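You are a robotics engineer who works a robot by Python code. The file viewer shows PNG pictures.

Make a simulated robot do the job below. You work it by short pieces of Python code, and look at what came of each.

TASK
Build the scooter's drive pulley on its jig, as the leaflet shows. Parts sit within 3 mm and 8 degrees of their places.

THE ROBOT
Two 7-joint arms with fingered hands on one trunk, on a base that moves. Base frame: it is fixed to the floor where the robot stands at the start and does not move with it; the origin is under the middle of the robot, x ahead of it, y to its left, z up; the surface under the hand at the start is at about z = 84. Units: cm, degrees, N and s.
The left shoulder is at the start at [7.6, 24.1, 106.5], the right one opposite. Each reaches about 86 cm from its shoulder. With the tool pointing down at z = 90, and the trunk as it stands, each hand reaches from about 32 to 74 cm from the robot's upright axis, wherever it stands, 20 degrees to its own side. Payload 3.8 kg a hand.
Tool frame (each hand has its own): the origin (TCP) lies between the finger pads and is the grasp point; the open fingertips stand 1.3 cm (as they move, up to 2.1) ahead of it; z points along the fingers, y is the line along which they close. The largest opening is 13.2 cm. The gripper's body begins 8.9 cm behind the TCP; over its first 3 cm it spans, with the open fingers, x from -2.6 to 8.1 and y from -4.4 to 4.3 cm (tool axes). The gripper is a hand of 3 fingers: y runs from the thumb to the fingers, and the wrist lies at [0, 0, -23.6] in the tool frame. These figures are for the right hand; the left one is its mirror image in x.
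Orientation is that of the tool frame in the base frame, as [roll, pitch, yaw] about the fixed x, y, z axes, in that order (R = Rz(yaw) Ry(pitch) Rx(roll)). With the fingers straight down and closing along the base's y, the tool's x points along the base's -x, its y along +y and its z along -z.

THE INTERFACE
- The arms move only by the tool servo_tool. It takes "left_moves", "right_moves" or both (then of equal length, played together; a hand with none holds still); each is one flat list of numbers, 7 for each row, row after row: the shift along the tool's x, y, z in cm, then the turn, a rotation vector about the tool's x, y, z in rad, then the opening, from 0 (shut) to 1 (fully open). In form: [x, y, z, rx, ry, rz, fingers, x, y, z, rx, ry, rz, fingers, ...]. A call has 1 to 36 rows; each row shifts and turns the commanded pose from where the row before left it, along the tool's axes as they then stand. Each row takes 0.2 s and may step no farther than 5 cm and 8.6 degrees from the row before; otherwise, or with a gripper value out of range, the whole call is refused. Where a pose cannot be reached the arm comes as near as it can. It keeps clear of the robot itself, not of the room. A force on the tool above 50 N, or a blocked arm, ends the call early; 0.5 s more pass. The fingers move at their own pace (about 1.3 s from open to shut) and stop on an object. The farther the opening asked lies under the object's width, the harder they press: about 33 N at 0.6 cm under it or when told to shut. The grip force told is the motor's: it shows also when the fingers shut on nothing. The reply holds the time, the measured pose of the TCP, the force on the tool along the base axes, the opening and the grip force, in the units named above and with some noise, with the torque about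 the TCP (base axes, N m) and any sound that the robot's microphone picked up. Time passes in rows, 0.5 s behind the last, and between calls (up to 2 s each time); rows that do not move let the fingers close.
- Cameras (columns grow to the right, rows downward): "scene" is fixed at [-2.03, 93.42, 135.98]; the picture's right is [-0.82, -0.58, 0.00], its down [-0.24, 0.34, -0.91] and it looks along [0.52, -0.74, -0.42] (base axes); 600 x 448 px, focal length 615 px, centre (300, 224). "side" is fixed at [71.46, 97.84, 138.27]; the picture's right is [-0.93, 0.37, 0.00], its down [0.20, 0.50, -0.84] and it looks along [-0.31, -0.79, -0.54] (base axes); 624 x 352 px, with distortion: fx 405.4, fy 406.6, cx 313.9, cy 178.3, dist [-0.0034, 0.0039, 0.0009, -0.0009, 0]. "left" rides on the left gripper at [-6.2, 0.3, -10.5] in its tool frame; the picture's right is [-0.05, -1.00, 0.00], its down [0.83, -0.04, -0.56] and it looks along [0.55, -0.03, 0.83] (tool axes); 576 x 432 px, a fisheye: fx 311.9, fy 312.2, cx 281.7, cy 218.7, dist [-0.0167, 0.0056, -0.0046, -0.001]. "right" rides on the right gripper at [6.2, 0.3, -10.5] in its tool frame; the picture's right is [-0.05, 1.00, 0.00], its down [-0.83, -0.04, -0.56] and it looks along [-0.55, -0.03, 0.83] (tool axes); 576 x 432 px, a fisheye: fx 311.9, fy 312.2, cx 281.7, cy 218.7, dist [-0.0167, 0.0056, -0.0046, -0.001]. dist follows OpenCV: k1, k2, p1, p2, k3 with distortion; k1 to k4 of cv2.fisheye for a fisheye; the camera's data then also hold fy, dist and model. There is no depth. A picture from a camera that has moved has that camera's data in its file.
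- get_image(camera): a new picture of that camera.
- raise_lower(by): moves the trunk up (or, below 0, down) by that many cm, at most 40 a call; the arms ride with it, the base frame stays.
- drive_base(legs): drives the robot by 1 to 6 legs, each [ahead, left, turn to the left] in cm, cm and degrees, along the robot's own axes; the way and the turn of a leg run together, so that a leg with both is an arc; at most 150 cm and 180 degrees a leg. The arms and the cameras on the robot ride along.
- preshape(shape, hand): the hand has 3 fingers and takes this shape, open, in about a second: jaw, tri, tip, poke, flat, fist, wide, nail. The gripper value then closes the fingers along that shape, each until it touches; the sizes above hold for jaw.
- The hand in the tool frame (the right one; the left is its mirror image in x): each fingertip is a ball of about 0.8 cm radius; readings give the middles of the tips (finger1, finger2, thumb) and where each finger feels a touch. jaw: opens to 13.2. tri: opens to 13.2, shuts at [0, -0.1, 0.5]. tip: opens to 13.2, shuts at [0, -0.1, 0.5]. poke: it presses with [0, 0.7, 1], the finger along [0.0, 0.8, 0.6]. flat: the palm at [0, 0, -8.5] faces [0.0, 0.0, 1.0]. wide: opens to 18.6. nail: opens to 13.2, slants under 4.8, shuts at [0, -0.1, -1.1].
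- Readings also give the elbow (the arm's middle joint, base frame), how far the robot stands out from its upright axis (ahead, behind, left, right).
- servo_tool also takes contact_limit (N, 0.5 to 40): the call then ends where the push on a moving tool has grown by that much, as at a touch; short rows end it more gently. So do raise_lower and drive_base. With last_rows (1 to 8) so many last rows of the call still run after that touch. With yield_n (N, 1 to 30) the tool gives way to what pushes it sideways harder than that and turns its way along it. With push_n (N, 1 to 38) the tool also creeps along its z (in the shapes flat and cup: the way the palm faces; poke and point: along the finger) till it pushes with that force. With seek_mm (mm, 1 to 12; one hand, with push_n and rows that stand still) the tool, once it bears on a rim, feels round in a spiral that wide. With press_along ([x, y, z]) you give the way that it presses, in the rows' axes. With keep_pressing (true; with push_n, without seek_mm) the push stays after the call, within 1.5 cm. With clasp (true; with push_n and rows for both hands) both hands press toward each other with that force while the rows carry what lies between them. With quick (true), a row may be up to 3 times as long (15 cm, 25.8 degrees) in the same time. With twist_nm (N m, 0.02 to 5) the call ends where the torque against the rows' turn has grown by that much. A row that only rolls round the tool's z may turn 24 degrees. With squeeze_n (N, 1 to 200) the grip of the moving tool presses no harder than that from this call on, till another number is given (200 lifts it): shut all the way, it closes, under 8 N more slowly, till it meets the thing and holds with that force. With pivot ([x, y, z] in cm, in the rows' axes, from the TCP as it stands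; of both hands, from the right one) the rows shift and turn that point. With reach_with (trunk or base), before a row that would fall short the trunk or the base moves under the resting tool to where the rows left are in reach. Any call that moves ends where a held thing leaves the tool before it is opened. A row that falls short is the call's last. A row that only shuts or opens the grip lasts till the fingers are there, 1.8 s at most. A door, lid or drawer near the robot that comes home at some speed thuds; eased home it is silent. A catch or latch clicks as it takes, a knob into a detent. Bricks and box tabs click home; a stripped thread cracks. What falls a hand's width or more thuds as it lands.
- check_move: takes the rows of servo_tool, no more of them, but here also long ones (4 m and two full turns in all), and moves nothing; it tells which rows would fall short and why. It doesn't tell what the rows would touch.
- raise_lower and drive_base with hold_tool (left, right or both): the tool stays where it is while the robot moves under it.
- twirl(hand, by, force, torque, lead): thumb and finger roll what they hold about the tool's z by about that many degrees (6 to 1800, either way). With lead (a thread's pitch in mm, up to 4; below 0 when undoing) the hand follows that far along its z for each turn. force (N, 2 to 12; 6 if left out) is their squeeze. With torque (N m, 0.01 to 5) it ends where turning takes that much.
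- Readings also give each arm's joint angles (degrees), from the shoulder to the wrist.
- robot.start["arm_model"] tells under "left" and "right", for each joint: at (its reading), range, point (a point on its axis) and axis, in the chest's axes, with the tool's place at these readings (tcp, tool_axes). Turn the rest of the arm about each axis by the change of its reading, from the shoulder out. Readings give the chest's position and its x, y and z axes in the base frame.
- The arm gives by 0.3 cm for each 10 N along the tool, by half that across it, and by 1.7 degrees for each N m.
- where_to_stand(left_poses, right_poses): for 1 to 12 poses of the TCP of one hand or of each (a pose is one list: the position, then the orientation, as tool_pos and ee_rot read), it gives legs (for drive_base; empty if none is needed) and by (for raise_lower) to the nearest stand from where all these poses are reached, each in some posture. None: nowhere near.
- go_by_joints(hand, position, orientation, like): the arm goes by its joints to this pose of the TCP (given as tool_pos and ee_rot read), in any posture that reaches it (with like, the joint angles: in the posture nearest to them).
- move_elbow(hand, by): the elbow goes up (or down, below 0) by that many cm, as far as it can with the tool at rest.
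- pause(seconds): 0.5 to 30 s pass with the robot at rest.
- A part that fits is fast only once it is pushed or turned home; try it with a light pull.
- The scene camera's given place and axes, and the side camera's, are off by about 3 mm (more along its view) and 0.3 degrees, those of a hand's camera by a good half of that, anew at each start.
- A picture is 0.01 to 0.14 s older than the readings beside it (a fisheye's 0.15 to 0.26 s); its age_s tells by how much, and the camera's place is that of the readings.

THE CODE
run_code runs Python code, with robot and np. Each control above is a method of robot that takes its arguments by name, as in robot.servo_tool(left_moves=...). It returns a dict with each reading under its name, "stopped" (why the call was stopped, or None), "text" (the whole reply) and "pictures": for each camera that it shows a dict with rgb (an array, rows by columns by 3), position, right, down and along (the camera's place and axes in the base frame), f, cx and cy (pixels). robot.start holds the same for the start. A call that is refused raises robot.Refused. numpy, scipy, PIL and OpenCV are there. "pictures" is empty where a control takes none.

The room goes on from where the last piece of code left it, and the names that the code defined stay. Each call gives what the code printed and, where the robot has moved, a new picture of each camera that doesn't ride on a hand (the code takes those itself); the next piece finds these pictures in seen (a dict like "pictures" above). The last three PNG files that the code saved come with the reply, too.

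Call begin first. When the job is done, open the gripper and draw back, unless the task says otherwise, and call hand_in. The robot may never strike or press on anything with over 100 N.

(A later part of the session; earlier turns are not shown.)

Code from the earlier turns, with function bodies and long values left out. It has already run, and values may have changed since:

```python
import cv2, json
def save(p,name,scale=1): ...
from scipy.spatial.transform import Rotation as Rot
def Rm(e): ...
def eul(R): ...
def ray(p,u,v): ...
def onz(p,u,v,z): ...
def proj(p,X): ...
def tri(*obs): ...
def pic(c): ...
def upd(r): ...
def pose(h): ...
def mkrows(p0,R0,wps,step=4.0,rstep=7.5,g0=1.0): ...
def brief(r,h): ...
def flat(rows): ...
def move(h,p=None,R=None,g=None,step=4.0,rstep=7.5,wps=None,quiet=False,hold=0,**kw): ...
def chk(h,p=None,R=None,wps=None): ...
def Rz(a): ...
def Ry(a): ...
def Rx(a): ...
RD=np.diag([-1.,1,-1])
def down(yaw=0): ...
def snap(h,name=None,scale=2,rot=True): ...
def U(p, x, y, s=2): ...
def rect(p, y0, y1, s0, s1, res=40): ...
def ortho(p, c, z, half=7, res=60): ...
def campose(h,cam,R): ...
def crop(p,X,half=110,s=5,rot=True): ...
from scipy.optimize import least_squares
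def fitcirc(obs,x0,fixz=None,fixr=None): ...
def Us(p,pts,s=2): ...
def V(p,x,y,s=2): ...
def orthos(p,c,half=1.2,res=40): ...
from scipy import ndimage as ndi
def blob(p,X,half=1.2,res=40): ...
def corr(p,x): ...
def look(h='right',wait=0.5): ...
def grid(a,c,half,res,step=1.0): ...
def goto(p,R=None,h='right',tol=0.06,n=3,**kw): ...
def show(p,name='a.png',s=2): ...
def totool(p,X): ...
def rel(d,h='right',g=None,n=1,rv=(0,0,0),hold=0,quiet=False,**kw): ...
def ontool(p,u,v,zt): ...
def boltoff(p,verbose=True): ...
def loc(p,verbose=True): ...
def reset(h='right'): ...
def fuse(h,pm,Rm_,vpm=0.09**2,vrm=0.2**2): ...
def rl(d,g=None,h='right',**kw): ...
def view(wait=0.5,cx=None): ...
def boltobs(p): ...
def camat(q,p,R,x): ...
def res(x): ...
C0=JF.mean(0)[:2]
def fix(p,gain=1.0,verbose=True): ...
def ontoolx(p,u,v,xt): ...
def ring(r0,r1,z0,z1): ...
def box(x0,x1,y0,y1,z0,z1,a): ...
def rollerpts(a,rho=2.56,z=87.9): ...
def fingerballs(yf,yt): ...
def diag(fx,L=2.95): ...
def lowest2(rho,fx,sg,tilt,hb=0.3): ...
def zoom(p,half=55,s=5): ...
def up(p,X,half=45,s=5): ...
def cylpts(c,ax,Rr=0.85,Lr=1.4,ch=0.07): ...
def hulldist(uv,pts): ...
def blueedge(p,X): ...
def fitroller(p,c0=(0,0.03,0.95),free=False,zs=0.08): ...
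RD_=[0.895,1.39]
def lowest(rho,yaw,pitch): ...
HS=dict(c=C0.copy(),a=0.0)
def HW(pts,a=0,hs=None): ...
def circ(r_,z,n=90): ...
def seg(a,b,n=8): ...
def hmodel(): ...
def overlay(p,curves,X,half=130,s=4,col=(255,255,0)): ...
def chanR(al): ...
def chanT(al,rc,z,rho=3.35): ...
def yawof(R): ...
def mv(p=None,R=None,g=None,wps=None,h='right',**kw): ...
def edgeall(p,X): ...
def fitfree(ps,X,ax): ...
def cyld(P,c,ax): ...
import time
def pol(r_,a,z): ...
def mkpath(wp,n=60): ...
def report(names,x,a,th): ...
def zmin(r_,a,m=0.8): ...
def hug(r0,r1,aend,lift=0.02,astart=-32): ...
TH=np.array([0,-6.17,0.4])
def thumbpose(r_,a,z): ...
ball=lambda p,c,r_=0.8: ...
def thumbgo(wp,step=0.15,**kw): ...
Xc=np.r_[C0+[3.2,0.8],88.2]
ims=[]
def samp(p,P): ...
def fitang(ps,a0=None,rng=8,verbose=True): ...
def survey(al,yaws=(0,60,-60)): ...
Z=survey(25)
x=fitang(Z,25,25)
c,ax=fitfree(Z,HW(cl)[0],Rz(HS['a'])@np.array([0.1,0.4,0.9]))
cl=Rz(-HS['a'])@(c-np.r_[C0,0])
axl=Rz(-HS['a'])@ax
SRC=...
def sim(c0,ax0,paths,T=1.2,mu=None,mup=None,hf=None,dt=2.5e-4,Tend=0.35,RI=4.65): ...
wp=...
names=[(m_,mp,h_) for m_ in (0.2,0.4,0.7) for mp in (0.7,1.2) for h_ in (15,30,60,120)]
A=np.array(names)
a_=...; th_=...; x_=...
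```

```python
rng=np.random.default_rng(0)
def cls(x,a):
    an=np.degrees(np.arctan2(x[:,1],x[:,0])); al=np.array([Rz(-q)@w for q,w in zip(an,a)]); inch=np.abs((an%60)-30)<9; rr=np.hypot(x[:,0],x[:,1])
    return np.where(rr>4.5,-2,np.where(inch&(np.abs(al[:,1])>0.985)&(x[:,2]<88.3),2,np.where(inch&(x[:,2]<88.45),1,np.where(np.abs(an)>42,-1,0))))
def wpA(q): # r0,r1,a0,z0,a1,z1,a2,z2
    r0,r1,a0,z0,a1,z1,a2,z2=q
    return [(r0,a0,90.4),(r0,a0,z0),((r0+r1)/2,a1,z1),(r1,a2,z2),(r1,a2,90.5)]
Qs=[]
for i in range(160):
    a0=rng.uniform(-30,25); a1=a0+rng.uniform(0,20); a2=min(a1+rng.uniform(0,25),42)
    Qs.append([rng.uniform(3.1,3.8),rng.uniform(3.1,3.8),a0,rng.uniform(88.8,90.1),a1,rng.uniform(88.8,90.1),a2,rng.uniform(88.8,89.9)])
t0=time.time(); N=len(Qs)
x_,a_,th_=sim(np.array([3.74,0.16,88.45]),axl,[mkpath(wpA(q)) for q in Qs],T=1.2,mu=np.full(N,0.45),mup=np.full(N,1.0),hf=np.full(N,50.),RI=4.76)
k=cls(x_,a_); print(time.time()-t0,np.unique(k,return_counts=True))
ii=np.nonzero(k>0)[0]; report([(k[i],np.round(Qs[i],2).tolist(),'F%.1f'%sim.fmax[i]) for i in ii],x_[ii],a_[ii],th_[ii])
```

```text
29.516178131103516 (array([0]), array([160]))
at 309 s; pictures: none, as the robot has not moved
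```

```python
ii=np.argsort(np.abs(a_[:,2]))[:8]; report([(np.round(Qs[i],2).tolist(),'F%.1f'%sim.fmax[i]) for i in ii],x_[ii],a_[ii],th_[ii])
c1=np.array([3.74,0.16,88.45])
for r_ in (3.3,3.7):
    print(r_,[(a,round(zmin(r_,a),2),round(float(cyld(pol(r_,a,zmin(r_,a)),cl,axl)[0]),2)) for a in range(-32,-17,2)])
ST9={'low':[(3.72,-30,88.35),(3.72,-24,88.7),(3.72,-18,88.85),(3.72,6,88.85),(3.72,4,90.5)],
'mid':[(3.72,-30,88.35),(3.72,-26,88.55),(3.72,-18,89.2),(3.72,-8,89.3),(3.72,8,88.9),(3.72,6,90.5)],
'steep':[(3.72,-30,88.35),(3.72,-26,88.5),(3.72,-21,89.2),(3.72,-12,89.8),(3.72,0,89.6),(3.72,14,88.9),(3.72,12,90.5)],
'steep2':[(3.72,-30,88.35),(3.72,-26,88.5),(3.72,-17,89.3),(3.72,-5,90.0),(3.72,10,90.2),(3.72,25,89.5),(3.72,24,90.5)],
'flat':[(3.72,-28,89.3),(3.72,8,89.3),(3.72,6,90.5)],
'flat2':[(3.72,-28,89.7),(3.72,12,89.7),(3.72,10,90.5)]}
names=[(k,m_,mp,h_) for k in ST9 for h_ in (50,2000) for m_,mp in ((0.3,0.9),(0.6,1.2))]
A=np.array([n[1:] for n in names])
x_,a_,th_=sim(c1,axl,[mkpath(ST9[n[0]]) for n in names],T=1.5,mu=A[:,0],mup=A[:,1],hf=A[:,2],RI=4.76); report([(n,'F%.1f'%f) for n,f in zip(names,sim.fmax)],x_,a_,th_)
```

```text
([3.71, 3.73, 21.51, 88.86, 29.26, 89.06, 33.38, 89.5], 'F0.4') r 3.59 a 1 z 88.48 axis(r,t,z) [-0.18  0.79  0.59] turn -2
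([3.52, 3.2, 14.05, 88.87, 18.93, 89.88, 20.46, 89.24], 'F1.2') r 3.62 a 1 z 88.48 axis(r,t,z) [-0.31  0.75  0.59] turn -11
([3.4, 3.69, 11.58, 88.82, 20.29, 89.73, 42.0, 89.24], 'F1.7') r 3.59 a 1 z 88.48 axis(r,t,z) [-0.18  0.78  0.59] turn -15
([3.58, 3.63, 17.21, 88.9, 29.63, 89.29, 34.48, 89.16], 'F0.8') r 3.62 a 2 z 88.48 axis(r,t,z) [-0.31  0.74  0.6 ] turn -7
([3.33, 3.53, 16.6, 90.02, 16.64, 88.88, 38.89, 89.4], 'F0.8') r 3.62 a 2 z 88.48 axis(r,t,z) [-0.31  0.73  0.61] turn -8
([3.55, 3.62, 20.19, 88.87, 23.26, 89.15, 29.77, 89.21], 'F0.5') r 3.59 a 1 z 88.47 axis(r,t,z) [-0.19  0.76  0.62] turn -4
([3.28, 3.15, 15.2, 88.82, 26.9, 89.55, 38.81, 89.01], 'F1.1') r 3.63 a 2 z 88.48 axis(r,t,z) [-0.42  0.66  0.62] turn -9
([3.45, 3.54, 17.04, 88.9, 24.18, 89.8, 38.39, 88.94], 'F1.0') r 3.62 a 2 z 88.48 axis(r,t,z) [-0.31  0.71  0.63] turn -7
3.3 [(-32, np.float64(88.32), 1.07), (-30, np.float64(88.2), 0.95), (-28, np.float64(88.32), 0.84), (-26, np.float64(88.5), 0.77), (-24, np.float64(88.6), 0.71), (-22, np.float64(88.68), 0.64), (-20, np.float64(88.72), 0.55), (-18, np.float64(88.76), 0.47)]
3.7 [(-32, np.float64(88.36), 1.14), (-30, np.float64(88.2), 1.01), (-28, np.float64(88.36), 0.89), (-26, np.float64(88.52), 0.8), (-24, np.float64(88.64), 0.73), (-22, np.float64(88.7), 0.64), (-20, np.float64(88.74), 0.55), (-18, np.float64(88.76), 0.44)]
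(('low', 0.3, 0.9, 50), 'F0.1') r 3.71 a 0 z 88.12 axis(r,t,z) [-0.31  0.    0.95] turn 27
(('low', 0.6, 1.2, 50), 'F0.1') r 3.71 a 0 z 88.12 axis(r,t,z) [-0.31  0.    0.95] turn 27
(('low', 0.3, 0.9, 2000), 'F4.2') r 3.33 a -2 z 88.38 axis(r,t,z) [0.26 0.49 0.83] turn 0
(('low', 0.6, 1.2, 2000), 'F4.2') r 3.42 a -2 z 88.39 axis(r,t,z) [0.3  0.82 0.49] turn 0
(('mid', 0.3, 0.9, 50), 'F0.1') r 3.71 a 0 z 88.12 axis(r,t,z) [-0.31  0.    0.95] turn 30
(('mid', 0.6, 1.2, 50), 'F0.1') r 3.71 a -0 z 88.12 axis(r,t,z) [ 0.31  0.   -0.95] turn 30
(('mid', 0.3, 0.9, 2000), 'F4.2') r 2.67 a -27 z 88.20 axis(r,t,z) [ 0.03  0.7  -0.72] turn 0
(('mid', 0.6, 1.2, 2000), 'F4.2') r 2.48 a -31 z 87.91 axis(r,t,z) [-0.  1.  0.] turn 0
(('steep', 0.3, 0.9, 50), 'F0.3') r 3.71 a 0 z 88.12 axis(r,t,z) [-0.31  0.    0.95] turn 37
(('steep', 0.6, 1.2, 50), 'F0.2') r 3.71 a -0 z 88.12 axis(r,t,z) [ 0.31  0.   -0.95] turn 36
(('steep', 0.3, 0.9, 2000), 'F4.0') r 3.51 a 2 z 88.41 axis(r,t,z) [-0.16  0.42 -0.89] turn 0
(('steep', 0.6, 1.2, 2000), 'F4.0') r 3.70 a 6 z 88.46 axis(r,t,z) [-0.16  0.37 -0.91] turn 0
(('steep2', 0.3, 0.9, 50), 'F0.3') r 3.71 a -0 z 88.12 axis(r,t,z) [ 0.31  0.   -0.95] turn 40
(('steep2', 0.6, 1.2, 50), 'F0.7') r 3.62 a 1 z 88.42 axis(r,t,z) [-0.05  0.47  0.88] turn 43
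(('steep2', 0.3, 0.9, 2000), 'F3.9') r 2.83 a 31 z 88.21 axis(r,t,z) [ 0.01  0.61 -0.79] turn 0
(('steep2', 0.6, 1.2, 2000), 'F4.0') r 3.19 a 31 z 88.32 axis(r,t,z) [ 0.19  0.65 -0.73] turn 0
(('flat', 0.3, 0.9, 50), 'F0.1') r 3.71 a -0 z 88.12 axis(r,t,z) [ 0.31  0.   -0.95] turn 26
(('flat', 0.6, 1.2, 50), 'F0.1') r 3.71 a 0 z 88.12 axis(r,t,z) [-0.31  0.    0.95] turn 26
(('flat', 0.3, 0.9, 2000), 'F4.0') r 3.58 a 1 z 88.44 axis(r,t,z) [-0.07  0.6   0.8 ] turn 0
(('flat', 0.6, 1.2, 2000), 'F4.0') r 3.62 a 2 z 88.45 axis(r,t,z) [-0.17  0.59  0.79] turn 0
(('flat2', 0.3, 0.9, 50), 'F0.2') r 3.72 a 2 z 88.39 axis(r,t,z) [-0.16  0.38  0.91] turn 25
(('flat2', 0.6, 1.2, 50), 'F0.2') r 3.68 a 2 z 88.41 axis(r,t,z) [-0.06  0.4   0.92] turn 24
(('flat2', 0.3, 0.9, 2000), 'F3.5') r 3.61 a 1 z 88.48 axis(r,t,z) [-0.15  0.83  0.54] turn 0
(('flat2', 0.6, 1.2, 2000), 'F3.5') r 3.80 a -1 z 88.42 axis(r,t,z) [0.05 0.99 0.15] turn 0
at 309 s; pictures: none, as the robot has not moved
```

```python
from scipy.optimize import differential_evolution
def hdist(P):
    x,y,z=P[...,0],P[...,1],P[...,2]; r_=np.hypot(x,y); an=np.arctan2(y,x); mx=lambda a:np.maximum(a,0)
    d=np.hypot(mx(r_-1.7),mx(z-88.92))
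    d=np.minimum(d,np.hypot(mx(r_-1.15),mx(z-89.1))); d=np.minimum(d,np.hypot(mx(r_-0.63),mx(z-91.7)))
    d=np.minimum(d,np.hypot(mx(np.abs(r_-4.74)-0.12),mx(z-88.97)))
    d=np.minimum(d,np.hypot(mx(r_-5.6),mx(z-87.35-0.33*(np.minimum(r_,4.6)-3.68)))*0.95)
    ac=(np.floor(an/(np.pi/3))+.5)*np.pi/3; tt=r_*np.sin(an-ac)
    d=np.minimum(d,np.sqrt(mx(np.abs(np.abs(tt)-0.91)-0.08)**2+mx(z-87.96)**2+mx(r_-4.7)**2))
    ar=(np.floor(an/(2*np.pi/3))+.5)*2*np.pi/3; u=r_*np.cos(an-ar); w=r_*np.sin(an-ar)
    d=np.minimum(d,np.sqrt(mx(np.abs(u-4.25)-0.37)**2+mx(np.abs(w)-0.11)**2+mx(z-89.5)**2))
    return d
SS=np.linspace(0,1,7)
def fing(x,y): return np.r_[np.c_[np.full(7,x),y+1.6*SS,0.52-1.67*SS,0.8+0.15*SS],np.c_[np.full(3,x),y+1.6+1.2*SS[2::2],-1.15-3.1*SS[2::2],np.full(3,1.0)]]
def thum(y): return np.r_[np.c_[np.zeros(7),-y-SS,0.4-1.88*SS,0.8+0.2*SS],np.c_[np.zeros(3),-y-1-2*SS[2::2],-1.48-2.7*SS[2::2],np.full(3,1.1)]]
def cyln(P,c,ax):
    d=P-c; s_=d@ax; rv=d-s_*ax; rr=np.linalg.norm(rv); a1=max(rr-0.825,0); a2=max(abs(s_)-0.625,0); n=rv/rr*a1+np.sign(s_)*ax*a2; l=np.linalg.norm(n)+1e-9
    return l-0.07,n/l
def pinch(q,fx,yaw0,c,ax,verbose=False):
    R=Rot.from_euler('zxy',[yaw0+q[3],q[4],q[5]],degrees=True).as_matrix()@RD; yy=q[6]
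    t=c+q[:3]-R@np.array([fx/2,0,0.46])
    b1=t+R@[fx,yy,0.52]; b2=t+R@[0,-yy,0.4]
    d1,n1=cyln(b1,c,ax); d2,n2=cyln(b2,c,ax); c1=b1-0.78*n1; c2=b2-0.78*n2; u=(c1-c2)/np.linalg.norm(c1-c2)
    ang=np.degrees(np.arccos(np.clip([n1@u,-n2@u],-1,1)))
    B=np.vstack([fing(fx,yy),thum(yy),fing(fx,yy+.2),thum(yy+.2),fing(-fx,yy+.2),fing(-fx,max(0.8,yy-0.6))]); W=t+B[:,:3]@R.T
    clr=(hdist(W)-B[:,3]).min(); c3=(cyld(W[-20:],c,ax)-B[-20:,3]).min()
    if verbose: print('fx',fx,'yaw0',yaw0,'q',np.round(q,2),'angles',ang.round(0),'clear %.2f free %.2f'%(clr,c3),'finger',b1.round(2),'thumb',b2.round(2),'d %.2f %.2f'%(d1,d2),'tilt %.0f'%np.degrees(np.arccos(-R[2,2]))); return t,R
    return ang.max()+0.2*ang.sum()+300*(abs(d1-.78)+abs(d2-.78))+400*max(0.06-clr,0)+200*max(0.05-c3,0)+0.002*(q[4]**2+q[5]**2)
SOL={}
t0=time.time()
for fx in (1.2,-1.2):
    for yaw0 in (0,180):
        o=differential_evolution(pinch,[(-.8,.8),(-.6,.6),(-.2,1.2),(-70,70),(-40,40),(-55,55),(1.1,2.0)],args=(fx,yaw0,cl,axl),popsize=10,maxiter=260,seed=1,tol=1e-3,polish=False,recombination=0.9)
        print(round(o.fun,1),end=' '); SOL[fx,yaw0]=o.x; pinch(o.x,fx,yaw0,cl,axl,True)
print(time.time()-t0)
```

```text
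26.8 fx 1.2 yaw0 0 q [ -0.28   0.18   0.81  22.57   7.27 -36.01   1.5 ] angles [16. 17.] clear 0.06 free 0.81 finger [ 2.53  1.5  88.64] thumb [ 4.46 -0.81 89.83] d 0.78 0.78 tilt 37
105.9 fx 1.2 yaw0 180 q [ 3.000e-01  3.000e-02  6.300e-01 -6.999e+01  3.998e+01  3.880e+01
  1.670e+00] angles [16. 10.] clear 0.06 free 1.01 finger [ 2.53 -0.64 89.3 ] thumb [ 5.63  1.03 88.8 ] d 0.78 1.04 tilt 53
48.2 fx -1.2 yaw0 0 q [-0.65  0.14  0.72 25.08 -8.76 34.87  1.37] angles [33. 30.] clear 0.06 free 1.02 finger [ 2.93  1.77 88.93] thumb [ 3.32 -1.17 89.36] d 0.78 0.78 tilt 36
93.3 fx -1.2 yaw0 180 q [ 2.900e-01  3.000e-02  7.400e-01 -4.690e+01 -2.187e+01  4.250e+00
  1.640e+00] angles [15. 12.] clear 0.06 free 0.75 finger [ 2.48 -0.46 89.49] thumb [ 5.66  0.85 88.85] d 0.78 1.02 tilt 22
23.330753087997437
at 309 s; pictures: none, as the robot has not moved
```

```python
def pinch2(q,fx,yaw0,c,ax,verbose=False,op=0.15,mg=0.03):
    R=Rot.from_euler('zxy',[yaw0+q[3],q[4],q[5]],degrees=True).as_matrix()@RD; yy=q[6]
    t=c+q[:3]-R@np.array([fx/2,0,0.46])
    b1=t+R@[fx,yy,0.52]; b2=t+R@[0,-yy,0.4]
    d1,n1=cyln(b1,c,ax); d2,n2=cyln(b2,c,ax); c1=b1-0.78*n1; c2=b2-0.78*n2; u=(c1-c2)/np.linalg.norm(c1-c2)
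    ang=np.degrees(np.arccos(np.clip([n1@u,-n2@u],-1,1))); s1,s2=(b1-c)@ax,(b2-c)@ax
    B=np.vstack([fing(fx,yy),thum(yy),fing(fx,yy+op),thum(yy+op),fing(-fx,yy+op),fing(-fx,max(0.8,yy-0.6))]); W=t+B[:,:3]@R.T
    cc=hdist(W)-B[:,3]; clr=cc.min(); c3=(cyld(W[-20:],c,ax)-B[-20:,3]).min()
    if verbose: print('fx',fx,'yaw0',yaw0,'q',np.round(q,2).tolist(),'angles',ang.round(0),'s %.2f %.2f'%(s1,s2),'clear',cc.reshape(6,10).min(1).round(2),'free %.2f'%c3,'finger',b1.round(2),'thumb',b2.round(2),'d %.2f %.2f'%(d1,d2),'tilt %.0f'%np.degrees(np.arccos(-R[2,2]))); return t,R,B
    return ang.max()+0.2*ang.sum()+40*(max(s1-.45,0)+max(s2-.45,0))+300*(abs(d1-.78)+abs(d2-.78))+400*max(mg-clr,0)+200*max(0.05-c3,0)+0.002*(q[4]**2+q[5]**2)
for fx,yaw0,seed in ((1.2,0,1),(1.2,0,2),(-1.2,0,1),(-1.2,180,1),(1.2,180,1)):
    o=differential_evolution(pinch2,[(-.8,.8),(-.6,.6),(-.2,1.2),(-70,70),(-40,40),(-55,55),(1.1,2.0)],args=(fx,yaw0,cl,axl),popsize=10,maxiter=300,seed=seed,tol=1e-3,polish=False,recombination=0.9)
    print(round(o.fun,1),end=' '); SOL[fx,yaw0,seed]=o.x; pinch2(o.x,fx,yaw0,cl,axl,True)
```

```text
131.5 fx 1.2 yaw0 0 q [0.19, 0.06, 0.63, 69.99, 16.81, 21.56, 1.62] angles [18. 18.] s 1.08 0.11 clear [ 0.04 -0.07 -0.07 -0.07  0.39 -0.06] free 0.61 finger [ 2.34  0.23 89.64] thumb [ 5.59  0.22 88.48] d 0.78 0.92 tilt 27
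42.9 fx 1.2 yaw0 0 q [-0.65, -0.12, 0.61, 15.1, 1.46, -34.97, 1.36] angles [27. 27.] s 0.50 0.45 clear [0.03 0.06 0.03 0.03 0.03 0.12] free 0.34 finger [ 2.37  1.21 88.48] thumb [ 3.87 -1.11 89.6 ] d 0.78 0.78 tilt 35
81.5 fx -1.2 yaw0 0 q [0.0, -0.56, 1.09, -52.57, 8.41, -12.91, 1.17] angles [40. 40.] s 1.08 0.33 clear [0.03 0.11 0.1  0.03 0.15 0.4 ] free 0.18 finger [ 5.05 -0.15 89.78] thumb [ 2.51 -0.64 89.25] d 0.78 0.78 tilt 15
82.8 fx -1.2 yaw0 180 q [0.04, -0.54, 1.08, -49.3, -8.63, -11.43, 1.18] angles [40. 40.] s 0.29 1.12 clear [0.03 0.03 0.05 0.07 0.04 0.07] free 1.15 finger [ 2.56 -0.7  89.24] thumb [ 5.080e+00 -5.000e-02  8.977e+01] d 0.78 0.78 tilt 14
105.8 fx 1.2 yaw0 180 q [0.36, -0.2, 0.43, -69.98, 39.99, 40.93, 1.62] angles [20. 17.] s 0.14 0.46 clear [0.3  0.03 0.21 0.04 0.97 1.02] free 0.75 finger [ 2.65 -0.85 89.14] thumb [ 5.64  0.78 88.57] d 0.78 1.02 tilt 55
at 309 s; pictures: none, as the robot has not moved
```

```python
S1={'a18':[(3.65,18,90.2),(3.65,18,88.8),(3.65,19,90.3)],'a21':[(3.65,21,90.2),(3.65,21,88.75),(3.65,22,90.3)],'a24':[(3.65,24,90.2),(3.65,24,88.65),(3.65,25,90.3)],
'a21d':[(3.7,21,90.2),(3.7,21,89.1),(3.7,28,88.6),(3.7,30,90.3)],'a18d':[(3.7,18,90.2),(3.7,18,89.4),(3.7,28,88.8),(3.7,32,90.3)],'a21i':[(3.3,21,90.2),(3.3,21,88.75),(3.3,22,90.3)]}
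names=[(k,m_,mp,50) for k in S1 for m_,mp in ((0.25,0.9),(0.45,1.0),(0.7,1.2))]
A=np.array([n[1:] for n in names])
x_,a_,th_=sim(c1,axl,[mkpath(S1[n[0]]) for n in names],T=1.2,mu=A[:,0],mup=A[:,1],hf=A[:,2],RI=4.76); report([(n,'F%.1f'%f) for n,f in zip(names,sim.fmax)],x_,a_,th_)
c2=np.array(pol(3.6,1.5,88.49)); ax2=Rz(1.5)@np.array([-0.22,0.77,0.6])
def wpB(q):
    r0,r1,z0,a1,z1,a2,z2=q
    return [(r0,-32,z0),(r0,-26,z0),((r0+r1)/2,a1,z1),(r1,a2,z2),(r1,a2-2,90.5)]
Qs=[[rng.uniform(3.1,3.8),rng.uniform(3.1,3.8),rng.uniform(88.5,88.9),rng.uniform(-22,-10),rng.uniform(88.8,89.6),rng.uniform(-5,15),rng.uniform(88.8,89.6)] for i in range(100)]
N=len(Qs); x_,a_,th_=sim(c2,ax2,[mkpath(wpB(q)) for q in Qs],T=1.2,mu=np.full(N,0.45),mup=np.full(N,1.0),hf=np.full(N,45.),RI=4.76)
k=cls(x_,a_); print(np.unique(k,return_counts=True))
ii=np.nonzero(k>0)[0][:25]; report([(int(k[i]),np.round(Qs[i],2).tolist(),'F%.1f'%sim.fmax[i]) for i in ii],x_[ii],a_[ii],th_[ii])
```

```text
(('a18', 0.25, 0.9, 50), 'F0.5') r 3.28 a -2 z 88.37 axis(r,t,z) [0.31 0.59 0.75] turn -5
(('a18', 0.45, 1.0, 50), 'F0.6') r 3.61 a 1 z 88.48 axis(r,t,z) [-0.08  0.86  0.51] turn -6
(('a18', 0.7, 1.2, 50), 'F0.6') r 3.60 a 1 z 88.48 axis(r,t,z) [-0.16  0.83  0.54] turn -6
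(('a21', 0.25, 0.9, 50), 'F0.3') r 3.43 a -1 z 88.42 axis(r,t,z) [0.19 0.8  0.57] turn -2
(('a21', 0.45, 1.0, 50), 'F0.4') r 3.62 a 1 z 88.48 axis(r,t,z) [-0.13  0.85  0.51] turn -3
(('a21', 0.7, 1.2, 50), 'F0.4') r 3.60 a 1 z 88.48 axis(r,t,z) [-0.16  0.82  0.55] turn -4
(('a24', 0.25, 0.9, 50), 'F0.2') r 3.57 a -0 z 88.46 axis(r,t,z) [0.03 0.86 0.5 ] turn -1
(('a24', 0.45, 1.0, 50), 'F0.3') r 3.62 a 1 z 88.48 axis(r,t,z) [-0.12  0.85  0.51] turn -1
(('a24', 0.7, 1.2, 50), 'F0.3') r 3.61 a 1 z 88.48 axis(r,t,z) [-0.16  0.83  0.54] turn -2
(('a21d', 0.25, 0.9, 50), 'F0.3') r 3.59 a 1 z 88.47 axis(r,t,z) [-0.19  0.76  0.62] turn -2
(('a21d', 0.45, 1.0, 50), 'F0.4') r 3.58 a 2 z 88.46 axis(r,t,z) [-0.19  0.69  0.7 ] turn -2
(('a21d', 0.7, 1.2, 50), 'F0.5') r 3.58 a 2 z 88.46 axis(r,t,z) [-0.19  0.7   0.69] turn -2
(('a18d', 0.25, 0.9, 50), 'F0.5') r 3.54 a 1 z 88.44 axis(r,t,z) [-0.07  0.66  0.75] turn -1
(('a18d', 0.45, 1.0, 50), 'F0.5') r 3.58 a 2 z 88.46 axis(r,t,z) [-0.18  0.66  0.73] turn -1
(('a18d', 0.7, 1.2, 50), 'F0.5') r 3.58 a 2 z 88.46 axis(r,t,z) [-0.18  0.67  0.72] turn -1
(('a21i', 0.25, 0.9, 50), 'F0.3') r 3.66 a 1 z 88.50 axis(r,t,z) [-0.25  0.84  0.48] turn -4
(('a21i', 0.45, 1.0, 50), 'F0.4') r 3.63 a 1 z 88.49 axis(r,t,z) [-0.29  0.78  0.55] turn -5
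(('a21i', 0.7, 1.2, 50), 'F0.4') r 3.63 a 1 z 88.49 axis(r,t,z) [-0.3   0.77  0.57] turn -5
(array([0, 1]), array([93,  7]))
(1, [3.79, 3.27, 88.52, -14.49, 89.24, 2.78, 89.39], 'F0.1') r 3.36 a 29 z 88.32 axis(r,t,z) [ 0.11  0.45 -0.89] turn 8
(1, [3.8, 3.13, 88.55, -16.23, 89.38, 13.53, 89.48], 'F0.1') r 3.59 a 29 z 88.37 axis(r,t,z) [ 0.21  0.42 -0.88] turn 12
(1, [3.56, 3.63, 88.56, -11.56, 89.2, 14.13, 89.51], 'F0.1') r 3.59 a 29 z 88.36 axis(r,t,z) [ 0.16  0.4  -0.9 ] turn 13
(1, [3.79, 3.16, 88.57, -12.38, 89.31, 13.96, 89.09], 'F0.1') r 3.71 a 29 z 88.39 axis(r,t,z) [ 0.22  0.39 -0.9 ] turn 22
(1, [3.67, 3.51, 88.58, -10.36, 89.04, 9.51, 89.35], 'F0.1') r 3.37 a 29 z 88.32 axis(r,t,z) [ 0.13  0.46 -0.88] turn 16
(1, [3.63, 3.46, 88.51, -19.33, 88.97, 12.85, 89.17], 'F0.1') r 3.08 a 30 z 88.26 axis(r,t,z) [ 0.01  0.49 -0.87] turn 22
(1, [3.42, 3.31, 88.57, -19.64, 89.1, 1.72, 89.55], 'F0.1') r 2.94 a 30 z 88.23 axis(r,t,z) [ 0.01  0.55 -0.84] turn 9
at 309 s; pictures: none, as the robot has not moved
```

```python
c2=np.array(pol(3.62,1,88.48)); ax2=Rz(1)@np.array([-0.12,0.85,0.51]); ax2/=np.linalg.norm(ax2)
def pinch3(q,fx,yaw0,c,ax): 
    b=pinch2(q,fx,yaw0,c,ax)
    R=Rot.from_euler('zxy',[yaw0+q[3],q[4],q[5]],degrees=True).as_matrix()@RD; t=c+q[:3]-R@np.array([fx/2,0,0.46])
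    s1,s2=(t+R@[fx,q[6],0.52]-c)@ax,(t+R@[0,-q[6],0.4]-c)@ax
    return b-40*(max(s1-.45,0)+max(s2-.45,0))
for fx,yaw0 in ((1.2,0),(-1.2,0),(-1.2,180),(1.2,180)):
    o=differential_evolution(pinch3,[(-.8,.8),(-.6,.6),(-.2,1.2),(-40,50),(-40,40),(-55,55),(1.1,2.0)],args=(fx,yaw0,c2,ax2),popsize=10,maxiter=250,seed=2,tol=1e-3,polish=False,recombination=0.9)
    print(round(o.fun,1),end=' '); SOL[fx,yaw0,'s2']=o.x; pinch2(o.x,fx,yaw0,c2,ax2,True)
S2={'A':[(3.7,-31,88.35),(3.7,-26,88.52),(3.65,-20,88.9),(3.6,-12,89.0),(3.6,4,88.9),(3.6,2,90.5)],
'B':[(3.7,-31,88.35),(3.7,-26,88.52),(3.65,-20,88.8),(3.6,-12,88.8),(3.6,4,88.6),(3.6,2,90.5)],
'C':[(3.75,-31,88.35),(3.75,-26,88.52),(3.75,-20,89.0),(3.7,-12,89.25),(3.6,4,89.2),(3.6,2,90.5)]}
names=[(k,m_,mp,h_) for k in S2 for h_ in (40,60,2000) for m_,mp in ((0.25,0.9),(0.45,1.0),(0.7,1.2))]
A=np.array([n[1:] for n in names])
x_,a_,th_=sim(c2,ax2,[mkpath(S2[n[0]]) for n in names],T=1.5,mu=A[:,0],mup=A[:,1],hf=A[:,2],RI=4.76); report([(n,'F%.1f'%f) for n,f in zip(names,sim.fmax)],x_,a_,th_)
```

```text
35.8 fx 1.2 yaw0 0 q [-0.62, -0.28, 0.55, -39.94, 7.3, -44.81, 1.33] angles [23. 23.] s 1.47 -1.22 clear [0.49 0.09 0.43 0.03 0.85 0.51] free 0.43 finger [ 3.19  1.19 89.39] thumb [ 2.8  -1.62 88.66] d 0.78 0.78 tilt 45
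45.3 fx -1.2 yaw0 0 q [0.2, -0.42, 0.88, -7.21, 19.13, -3.28, 1.47] angles [29. 32.] s 1.32 -1.18 clear [0.03 0.12 0.08 0.03 0.47 0.04] free 0.05 finger [ 4.57  0.97 89.8 ] thumb [ 3.06 -1.68 88.92] d 0.78 0.78 tilt 19
37.7 fx -1.2 yaw0 180 q [-0.0, -0.37, 0.71, -25.15, -5.56, -32.79, 1.6] angles [26. 24.] s -1.13 1.23 clear [0.1  0.03 0.03 0.05 0.05 0.16] free 0.81 finger [ 2.56 -1.49 88.57] thumb [ 4.68  0.89 89.8 ] d 0.78 0.78 tilt 33
36.0 fx 1.2 yaw0 180 q [-0.41, -0.32, 0.7, -23.27, 7.77, 28.09, 1.33] angles [24. 24.] s -1.18 1.47 clear [0.05 0.29 0.03 0.2  0.03 0.03] free 0.90 finger [ 3.11 -1.69 88.94] thumb [ 3.3   1.18 89.42] d 0.78 0.78 tilt 29
(('A', 0.25, 0.9, 40), 'F0.1') r 3.58 a 29 z 88.36 axis(r,t,z) [ 0.13  0.39 -0.91] turn 6
(('A', 0.45, 1.0, 40), 'F0.1') r 3.64 a -4 z 88.44 axis(r,t,z) [0.15 0.37 0.92] turn 19
(('A', 0.7, 1.2, 40), 'F0.1') r 3.65 a -4 z 88.44 axis(r,t,z) [0.16 0.35 0.92] turn 19
(('A', 0.25, 0.9, 60), 'F0.1') r 3.09 a 30 z 88.26 axis(r,t,z) [ 0.04  0.51 -0.86] turn 0
(('A', 0.45, 1.0, 60), 'F0.1') r 3.47 a 29 z 88.34 axis(r,t,z) [ 0.13  0.43 -0.89] turn 6
(('A', 0.7, 1.2, 60), 'F0.1') r 3.48 a 29 z 88.34 axis(r,t,z) [ 0.15  0.43 -0.89] turn 12
(('A', 0.25, 0.9, 2000), 'F0.1') r 3.00 a 30 z 88.24 axis(r,t,z) [ 0.01  0.52 -0.85] turn 0
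(('A', 0.45, 1.0, 2000), 'F0.2') r 3.26 a 29 z 88.31 axis(r,t,z) [ 0.18  0.53 -0.83] turn 0
(('A', 0.7, 1.2, 2000), 'F0.2') r 3.26 a 29 z 88.31 axis(r,t,z) [ 0.19  0.53 -0.82] turn 0
(('B', 0.25, 0.9, 40), 'F0.0') r 3.44 a -1 z 88.39 axis(r,t,z) [0.2  0.37 0.91] turn 20
(('B', 0.45, 1.0, 40), 'F0.1') r 3.50 a -3 z 88.41 axis(r,t,z) [0.2  0.39 0.9 ] turn 22
(('B', 0.7, 1.2, 40), 'F0.1') r 3.55 a -4 z 88.43 axis(r,t,z) [0.19 0.4  0.9 ] turn 22
(('B', 0.25, 0.9, 60), 'F0.1') r 3.48 a 29 z 88.34 axis(r,t,z) [ 0.15  0.43 -0.89] turn 2
(('B', 0.45, 1.0, 60), 'F0.1') r 3.66 a 2 z 88.42 axis(r,t,z) [-0.13  0.47  0.87] turn 14
(('B', 0.7, 1.2, 60), 'F0.1') r 3.76 a -0 z 88.46 axis(r,t,z) [-0.08  0.46  0.89] turn 16
(('B', 0.25, 0.9, 2000), 'F0.1') r 2.93 a 30 z 88.23 axis(r,t,z) [ 0.01  0.55 -0.84] turn 0
(('B', 0.45, 1.0, 2000), 'F0.2') r 3.48 a 29 z 88.35 axis(r,t,z) [ 0.24  0.47 -0.85] turn 0
(('B', 0.7, 1.2, 2000), 'F0.2') r 3.48 a 29 z 88.35 axis(r,t,z) [ 0.24  0.47 -0.85] turn 0
(('C', 0.25, 0.9, 40), 'F0.1') r 3.35 a 29 z 88.31 axis(r,t,z) [ 0.09  0.45 -0.89] turn 0
(('C', 0.45, 1.0, 40), 'F0.1') r 3.36 a 29 z 88.32 axis(r,t,z) [ 0.1   0.45 -0.89] turn 7
(('C', 0.7, 1.2, 40), 'F0.1') r 3.41 a 29 z 88.33 axis(r,t,z) [ 0.09  0.43 -0.9 ] turn 10
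(('C', 0.25, 0.9, 60), 'F0.1') r 3.35 a 29 z 88.31 axis(r,t,z) [ 0.09  0.45 -0.89] turn 0
(('C', 0.45, 1.0, 60), 'F0.1') r 3.25 a 29 z 88.29 axis(r,t,z) [ 0.08  0.47 -0.88] turn 1
(('C', 0.7, 1.2, 60), 'F0.1') r 3.02 a 30 z 88.24 axis(r,t,z) [ 0.01  0.51 -0.86] turn 2
(('C', 0.25, 0.9, 2000), 'F0.1') r 3.35 a 29 z 88.31 axis(r,t,z) [ 0.09  0.45 -0.89] turn 0
(('C', 0.45, 1.0, 2000), 'F0.1') r 3.23 a 30 z 88.29 axis(r,t,z) [ 0.05  0.47 -0.88] turn 0
(('C', 0.7, 1.2, 2000), 'F0.1') r 3.02 a 30 z 88.24 axis(r,t,z) [ 0.01  0.51 -0.86] turn 0
at 309 s; pictures: none, as the robot has not moved
```

```python
c3=np.array(pol(3.3,29,88.31)); ax3=Rz(29)@np.array([0.09,0.45,-0.89])
S3={}
for r_ in (3.0,3.4,3.75):
    for a in (4,8,12):
        S3[r_,a,'v']=[(r_,a,90.2),(r_,a,zmin(r_,a)+0.03),(r_,a-3,90.3)]
        S3[r_,a,'d']=[(r_,a,90.2),(r_,a,zmin(r_,a)+0.03),(r_,13,88.8),(r_,10,90.3)]
names=[(k,m_,mp,45) for k in S3 for m_,mp in ((0.25,0.9),(0.45,1.0),(0.7,1.2))]
A=np.array([n[1:] for n in names])
x_,a_,th_=sim(c3,ax3,[mkpath(S3[n[0]]) for n in names],T=1.4,mu=A[:,0],mup=A[:,1],hf=A[:,2],RI=4.76)
k=cls(x_,a_)
for i in range(0,len(names),3): print(names[i][0],k[i:i+3],np.abs(a_[i:i+3,2]).round(2),np.hypot(x_[i:i+3,0],x_[i:i+3,1]).round(1),th_[i:i+3].round())
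t,R=thumbpose(3.65,22,93); print(t,yawof(R)); r=mv(t,R,g=0.8,step=2,hold=2); print(r['right_fingertips'])
t,R=thumbpose(3.65,22,90.3); r=mv(t,R,step=1)
p=fix(view()); x=fitang([p]);
save(overlay(p,hmodel()+[ball(p,p['tcp']+p['R']@TH)],HW([2,1,88])[0]),'a.png')
```

```text
(3.0, 4, 'v') [1 1 1] [0.72 0.74 0.71] [2.8 2.8 2.9] [0. 0. 1.]
(3.0, 4, 'd') [1 1 1] [0.69 0.7  0.66] [2.8 2.8 2.9] [6. 7. 7.]
(3.0, 8, 'v') [1 1 1] [0.72 0.72 0.7 ] [2.8 2.8 2.9] [1. 3. 3.]
(3.0, 8, 'd') [2 1 1] [0.   0.7  0.67] [2.5 2.8 2.8] [6. 7. 8.]
(3.0, 12, 'v') [2 1 1] [0.   0.71 0.68] [2.5 2.8 2.8] [5. 6. 6.]
(3.0, 12, 'd') [2 1 1] [0.   0.71 0.68] [2.5 2.8 2.8] [5. 7. 8.]
(3.4, 4, 'v') [1 1 1] [0.74 0.74 0.73] [2.8 2.8 2.8] [0. 0. 0.]
(3.4, 4, 'd') [2 1 1] [0.   0.71 0.69] [2.5 2.8 2.8] [2. 4. 4.]
(3.4, 8, 'v') [1 1 1] [0.72 0.73 0.73] [2.8 2.8 2.8] [0. 0. 1.]
(3.4, 8, 'd') [2 1 1] [0.   0.71 0.71] [2.5 2.8 2.8] [3. 4. 4.]
(3.4, 12, 'v') [2 1 1] [0.   0.71 0.72] [2.5 2.8 2.8] [1. 3. 3.]
(3.4, 12, 'd') [2 1 1] [0.   0.7  0.71] [2.5 2.8 2.8] [2. 4. 4.]
(3.75, 4, 'v') [1 1 1] [0.75 0.75 0.76] [2.8 2.8 2.8] [0. 0. 0.]
(3.75, 4, 'd') [1 2 1] [0.72 0.   0.73] [2.6 2.5 2.8] [1. 1. 5.]
(3.75, 8, 'v') [1 1 1] [0.74 0.74 0.73] [2.8 2.7 2.8] [0. 0. 0.]
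(3.75, 8, 'd') [1 1 1] [0.71 0.73 0.73] [2.8 2.8 2.8] [2. 2. 3.]
(3.75, 12, 'v') [1 1 1] [0.73 0.72 0.73] [2.7 2.8 2.8] [0. 1. 1.]
(3.75, 12, 'd') [1 1 1] [0.73 0.72 0.72] [2.7 2.8 2.8] [1. 2. 2.]
[53.30035863 43.91470062 93.92200539] 59.750112243418606
est [53.29 43.92 93.93] read [53.27, 43.92, 93.94] [175.3, 10.2, -121.0] F [-0.09, 0.26, -0.1] w 10.54 gf 0.0 stop None
[[1.19, 6.02, 0.49], [-1.22, 6.06, 0.5], [-0.11, -6.17, 0.4]]
est [53.31 43.9  91.22] read [53.36, 43.86, 91.22] [175.2, 10.1, -121.0] F [-0.1, -0.3, 0.4] w 10.54 gf 0.0 stop None
bolts seen off by [[-0.13, 0.08]]
housing angle 24.8 offset [-0.05  0.01] score 27.2 median 0.8
at 313 s; pictures: scene, side, a.png
```

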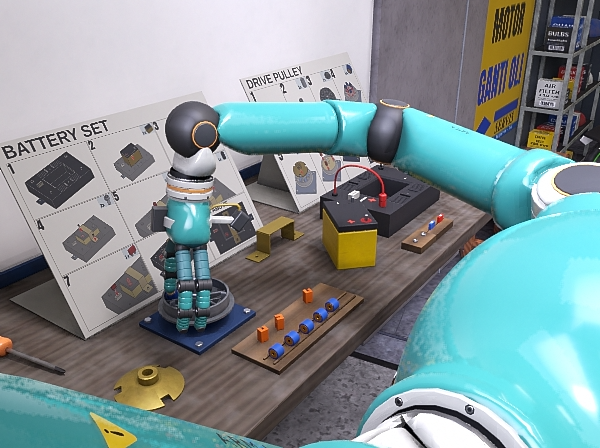

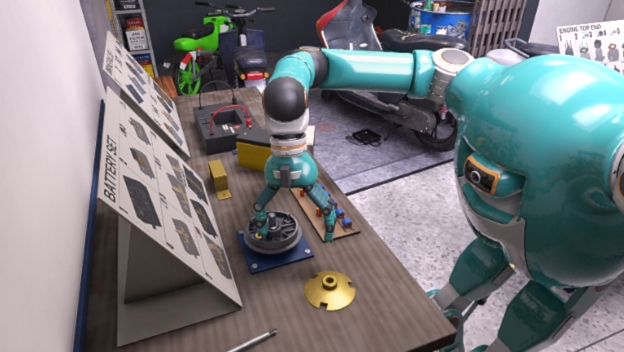

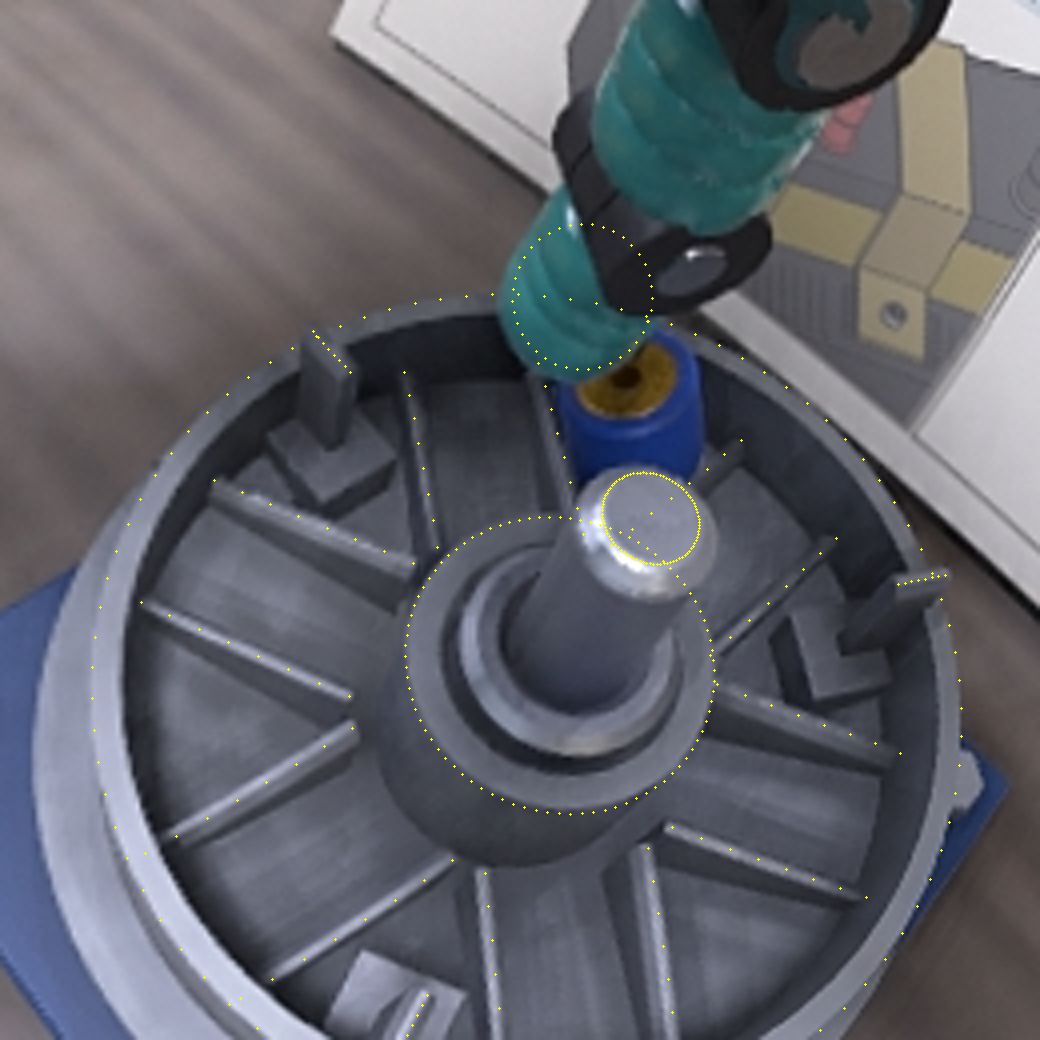

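```python
TH=np.array([0,-6.08,0.43])
r=thumbgo([(3.65,22.5,88.75)],step=0.12,contact_limit=2.5); print(r.get('right_touch'))
pA=view()
r=thumbgo([(3.65,23,89.5)],step=0.12); r=thumbgo([(3.65,23,91.5)],step=0.6)
def measure(al,c0,a0,yaws=(0,60,-60)):
    global cl,axl
    Z=survey(al+HS['a'],yaws); x=fitang(Z,HS['a'],15); HS['a']=x[0]; off=np.r_[C0+x[1:],0]
    best=None
    for a00 in a0:
        ed=[edgeall(p,HW(c0)[0]) for p in Z]
        def res(x): return np.r_[np.concatenate([hulldist(proj(p,cylpts(x[:3],x[3:],*RD_)),e)[0] for p,e in zip(Z,ed)]),10*(np.linalg.norm(x[3:])-1)]
        s=least_squares(res,np.r_[HW(c0)[0],Rz(HS['a'])@np.array(a00)],loss='cauchy',f_scale=0.6,x_scale=0.1)
        if best is None or s.cost<best.cost: best=s
    c,ax=best.x[:3],best.x[3:]/np.linalg.norm(best.x[3:])
    cl=Rz(-HS['a'])@(c-off); axl=Rz(-HS['a'])@ax; report(['now'],[cl],[axl],[0])
    return np.hstack([overlay(q,hmodel()+[cylpts(c,ax,*RD_)[::2]],c,60,4) for q in Z])
im=measure(0,[3.6,0,88.45],[[-.1,.85,.5],[0,.5,.85]])
save(im,'a.png'); save(crop(pA,HW([3.5,0.5,88.4])[0],70,4),'b.png')
```

```text
est [53.37 43.85 90.81] read [53.29, 43.9, 90.82] [175.2, 10.0, -121.0] F [0.0, -0.9, 0.1] w 10.54 gf 0.0 stop stopped in row 7 (right hand): the force on the tool changed by as much as was asked; the 
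None
est [53.27 43.85 90.44] read [53.24, 43.95, 90.43] [175.3, 10.2, -120.4] F [-0.1, -0.5, 0.5] w 10.54 gf 0.0 stop None
est [53.28 43.81 92.45] read [53.3, 43.79, 92.46] [175.2, 10.1, -120.5] F [0.8, 0.3, 0.5] w 10.54 gf 0.0 stop None
housing angle 23.4 offset [0.02 0.02] score 24.1 median 0.8
now r 3.68 a 0 z 88.46 axis(r,t,z) [-0.08  0.76  0.65] turn 0
at 327 s; pictures: scene, side, a.png, b.png
```

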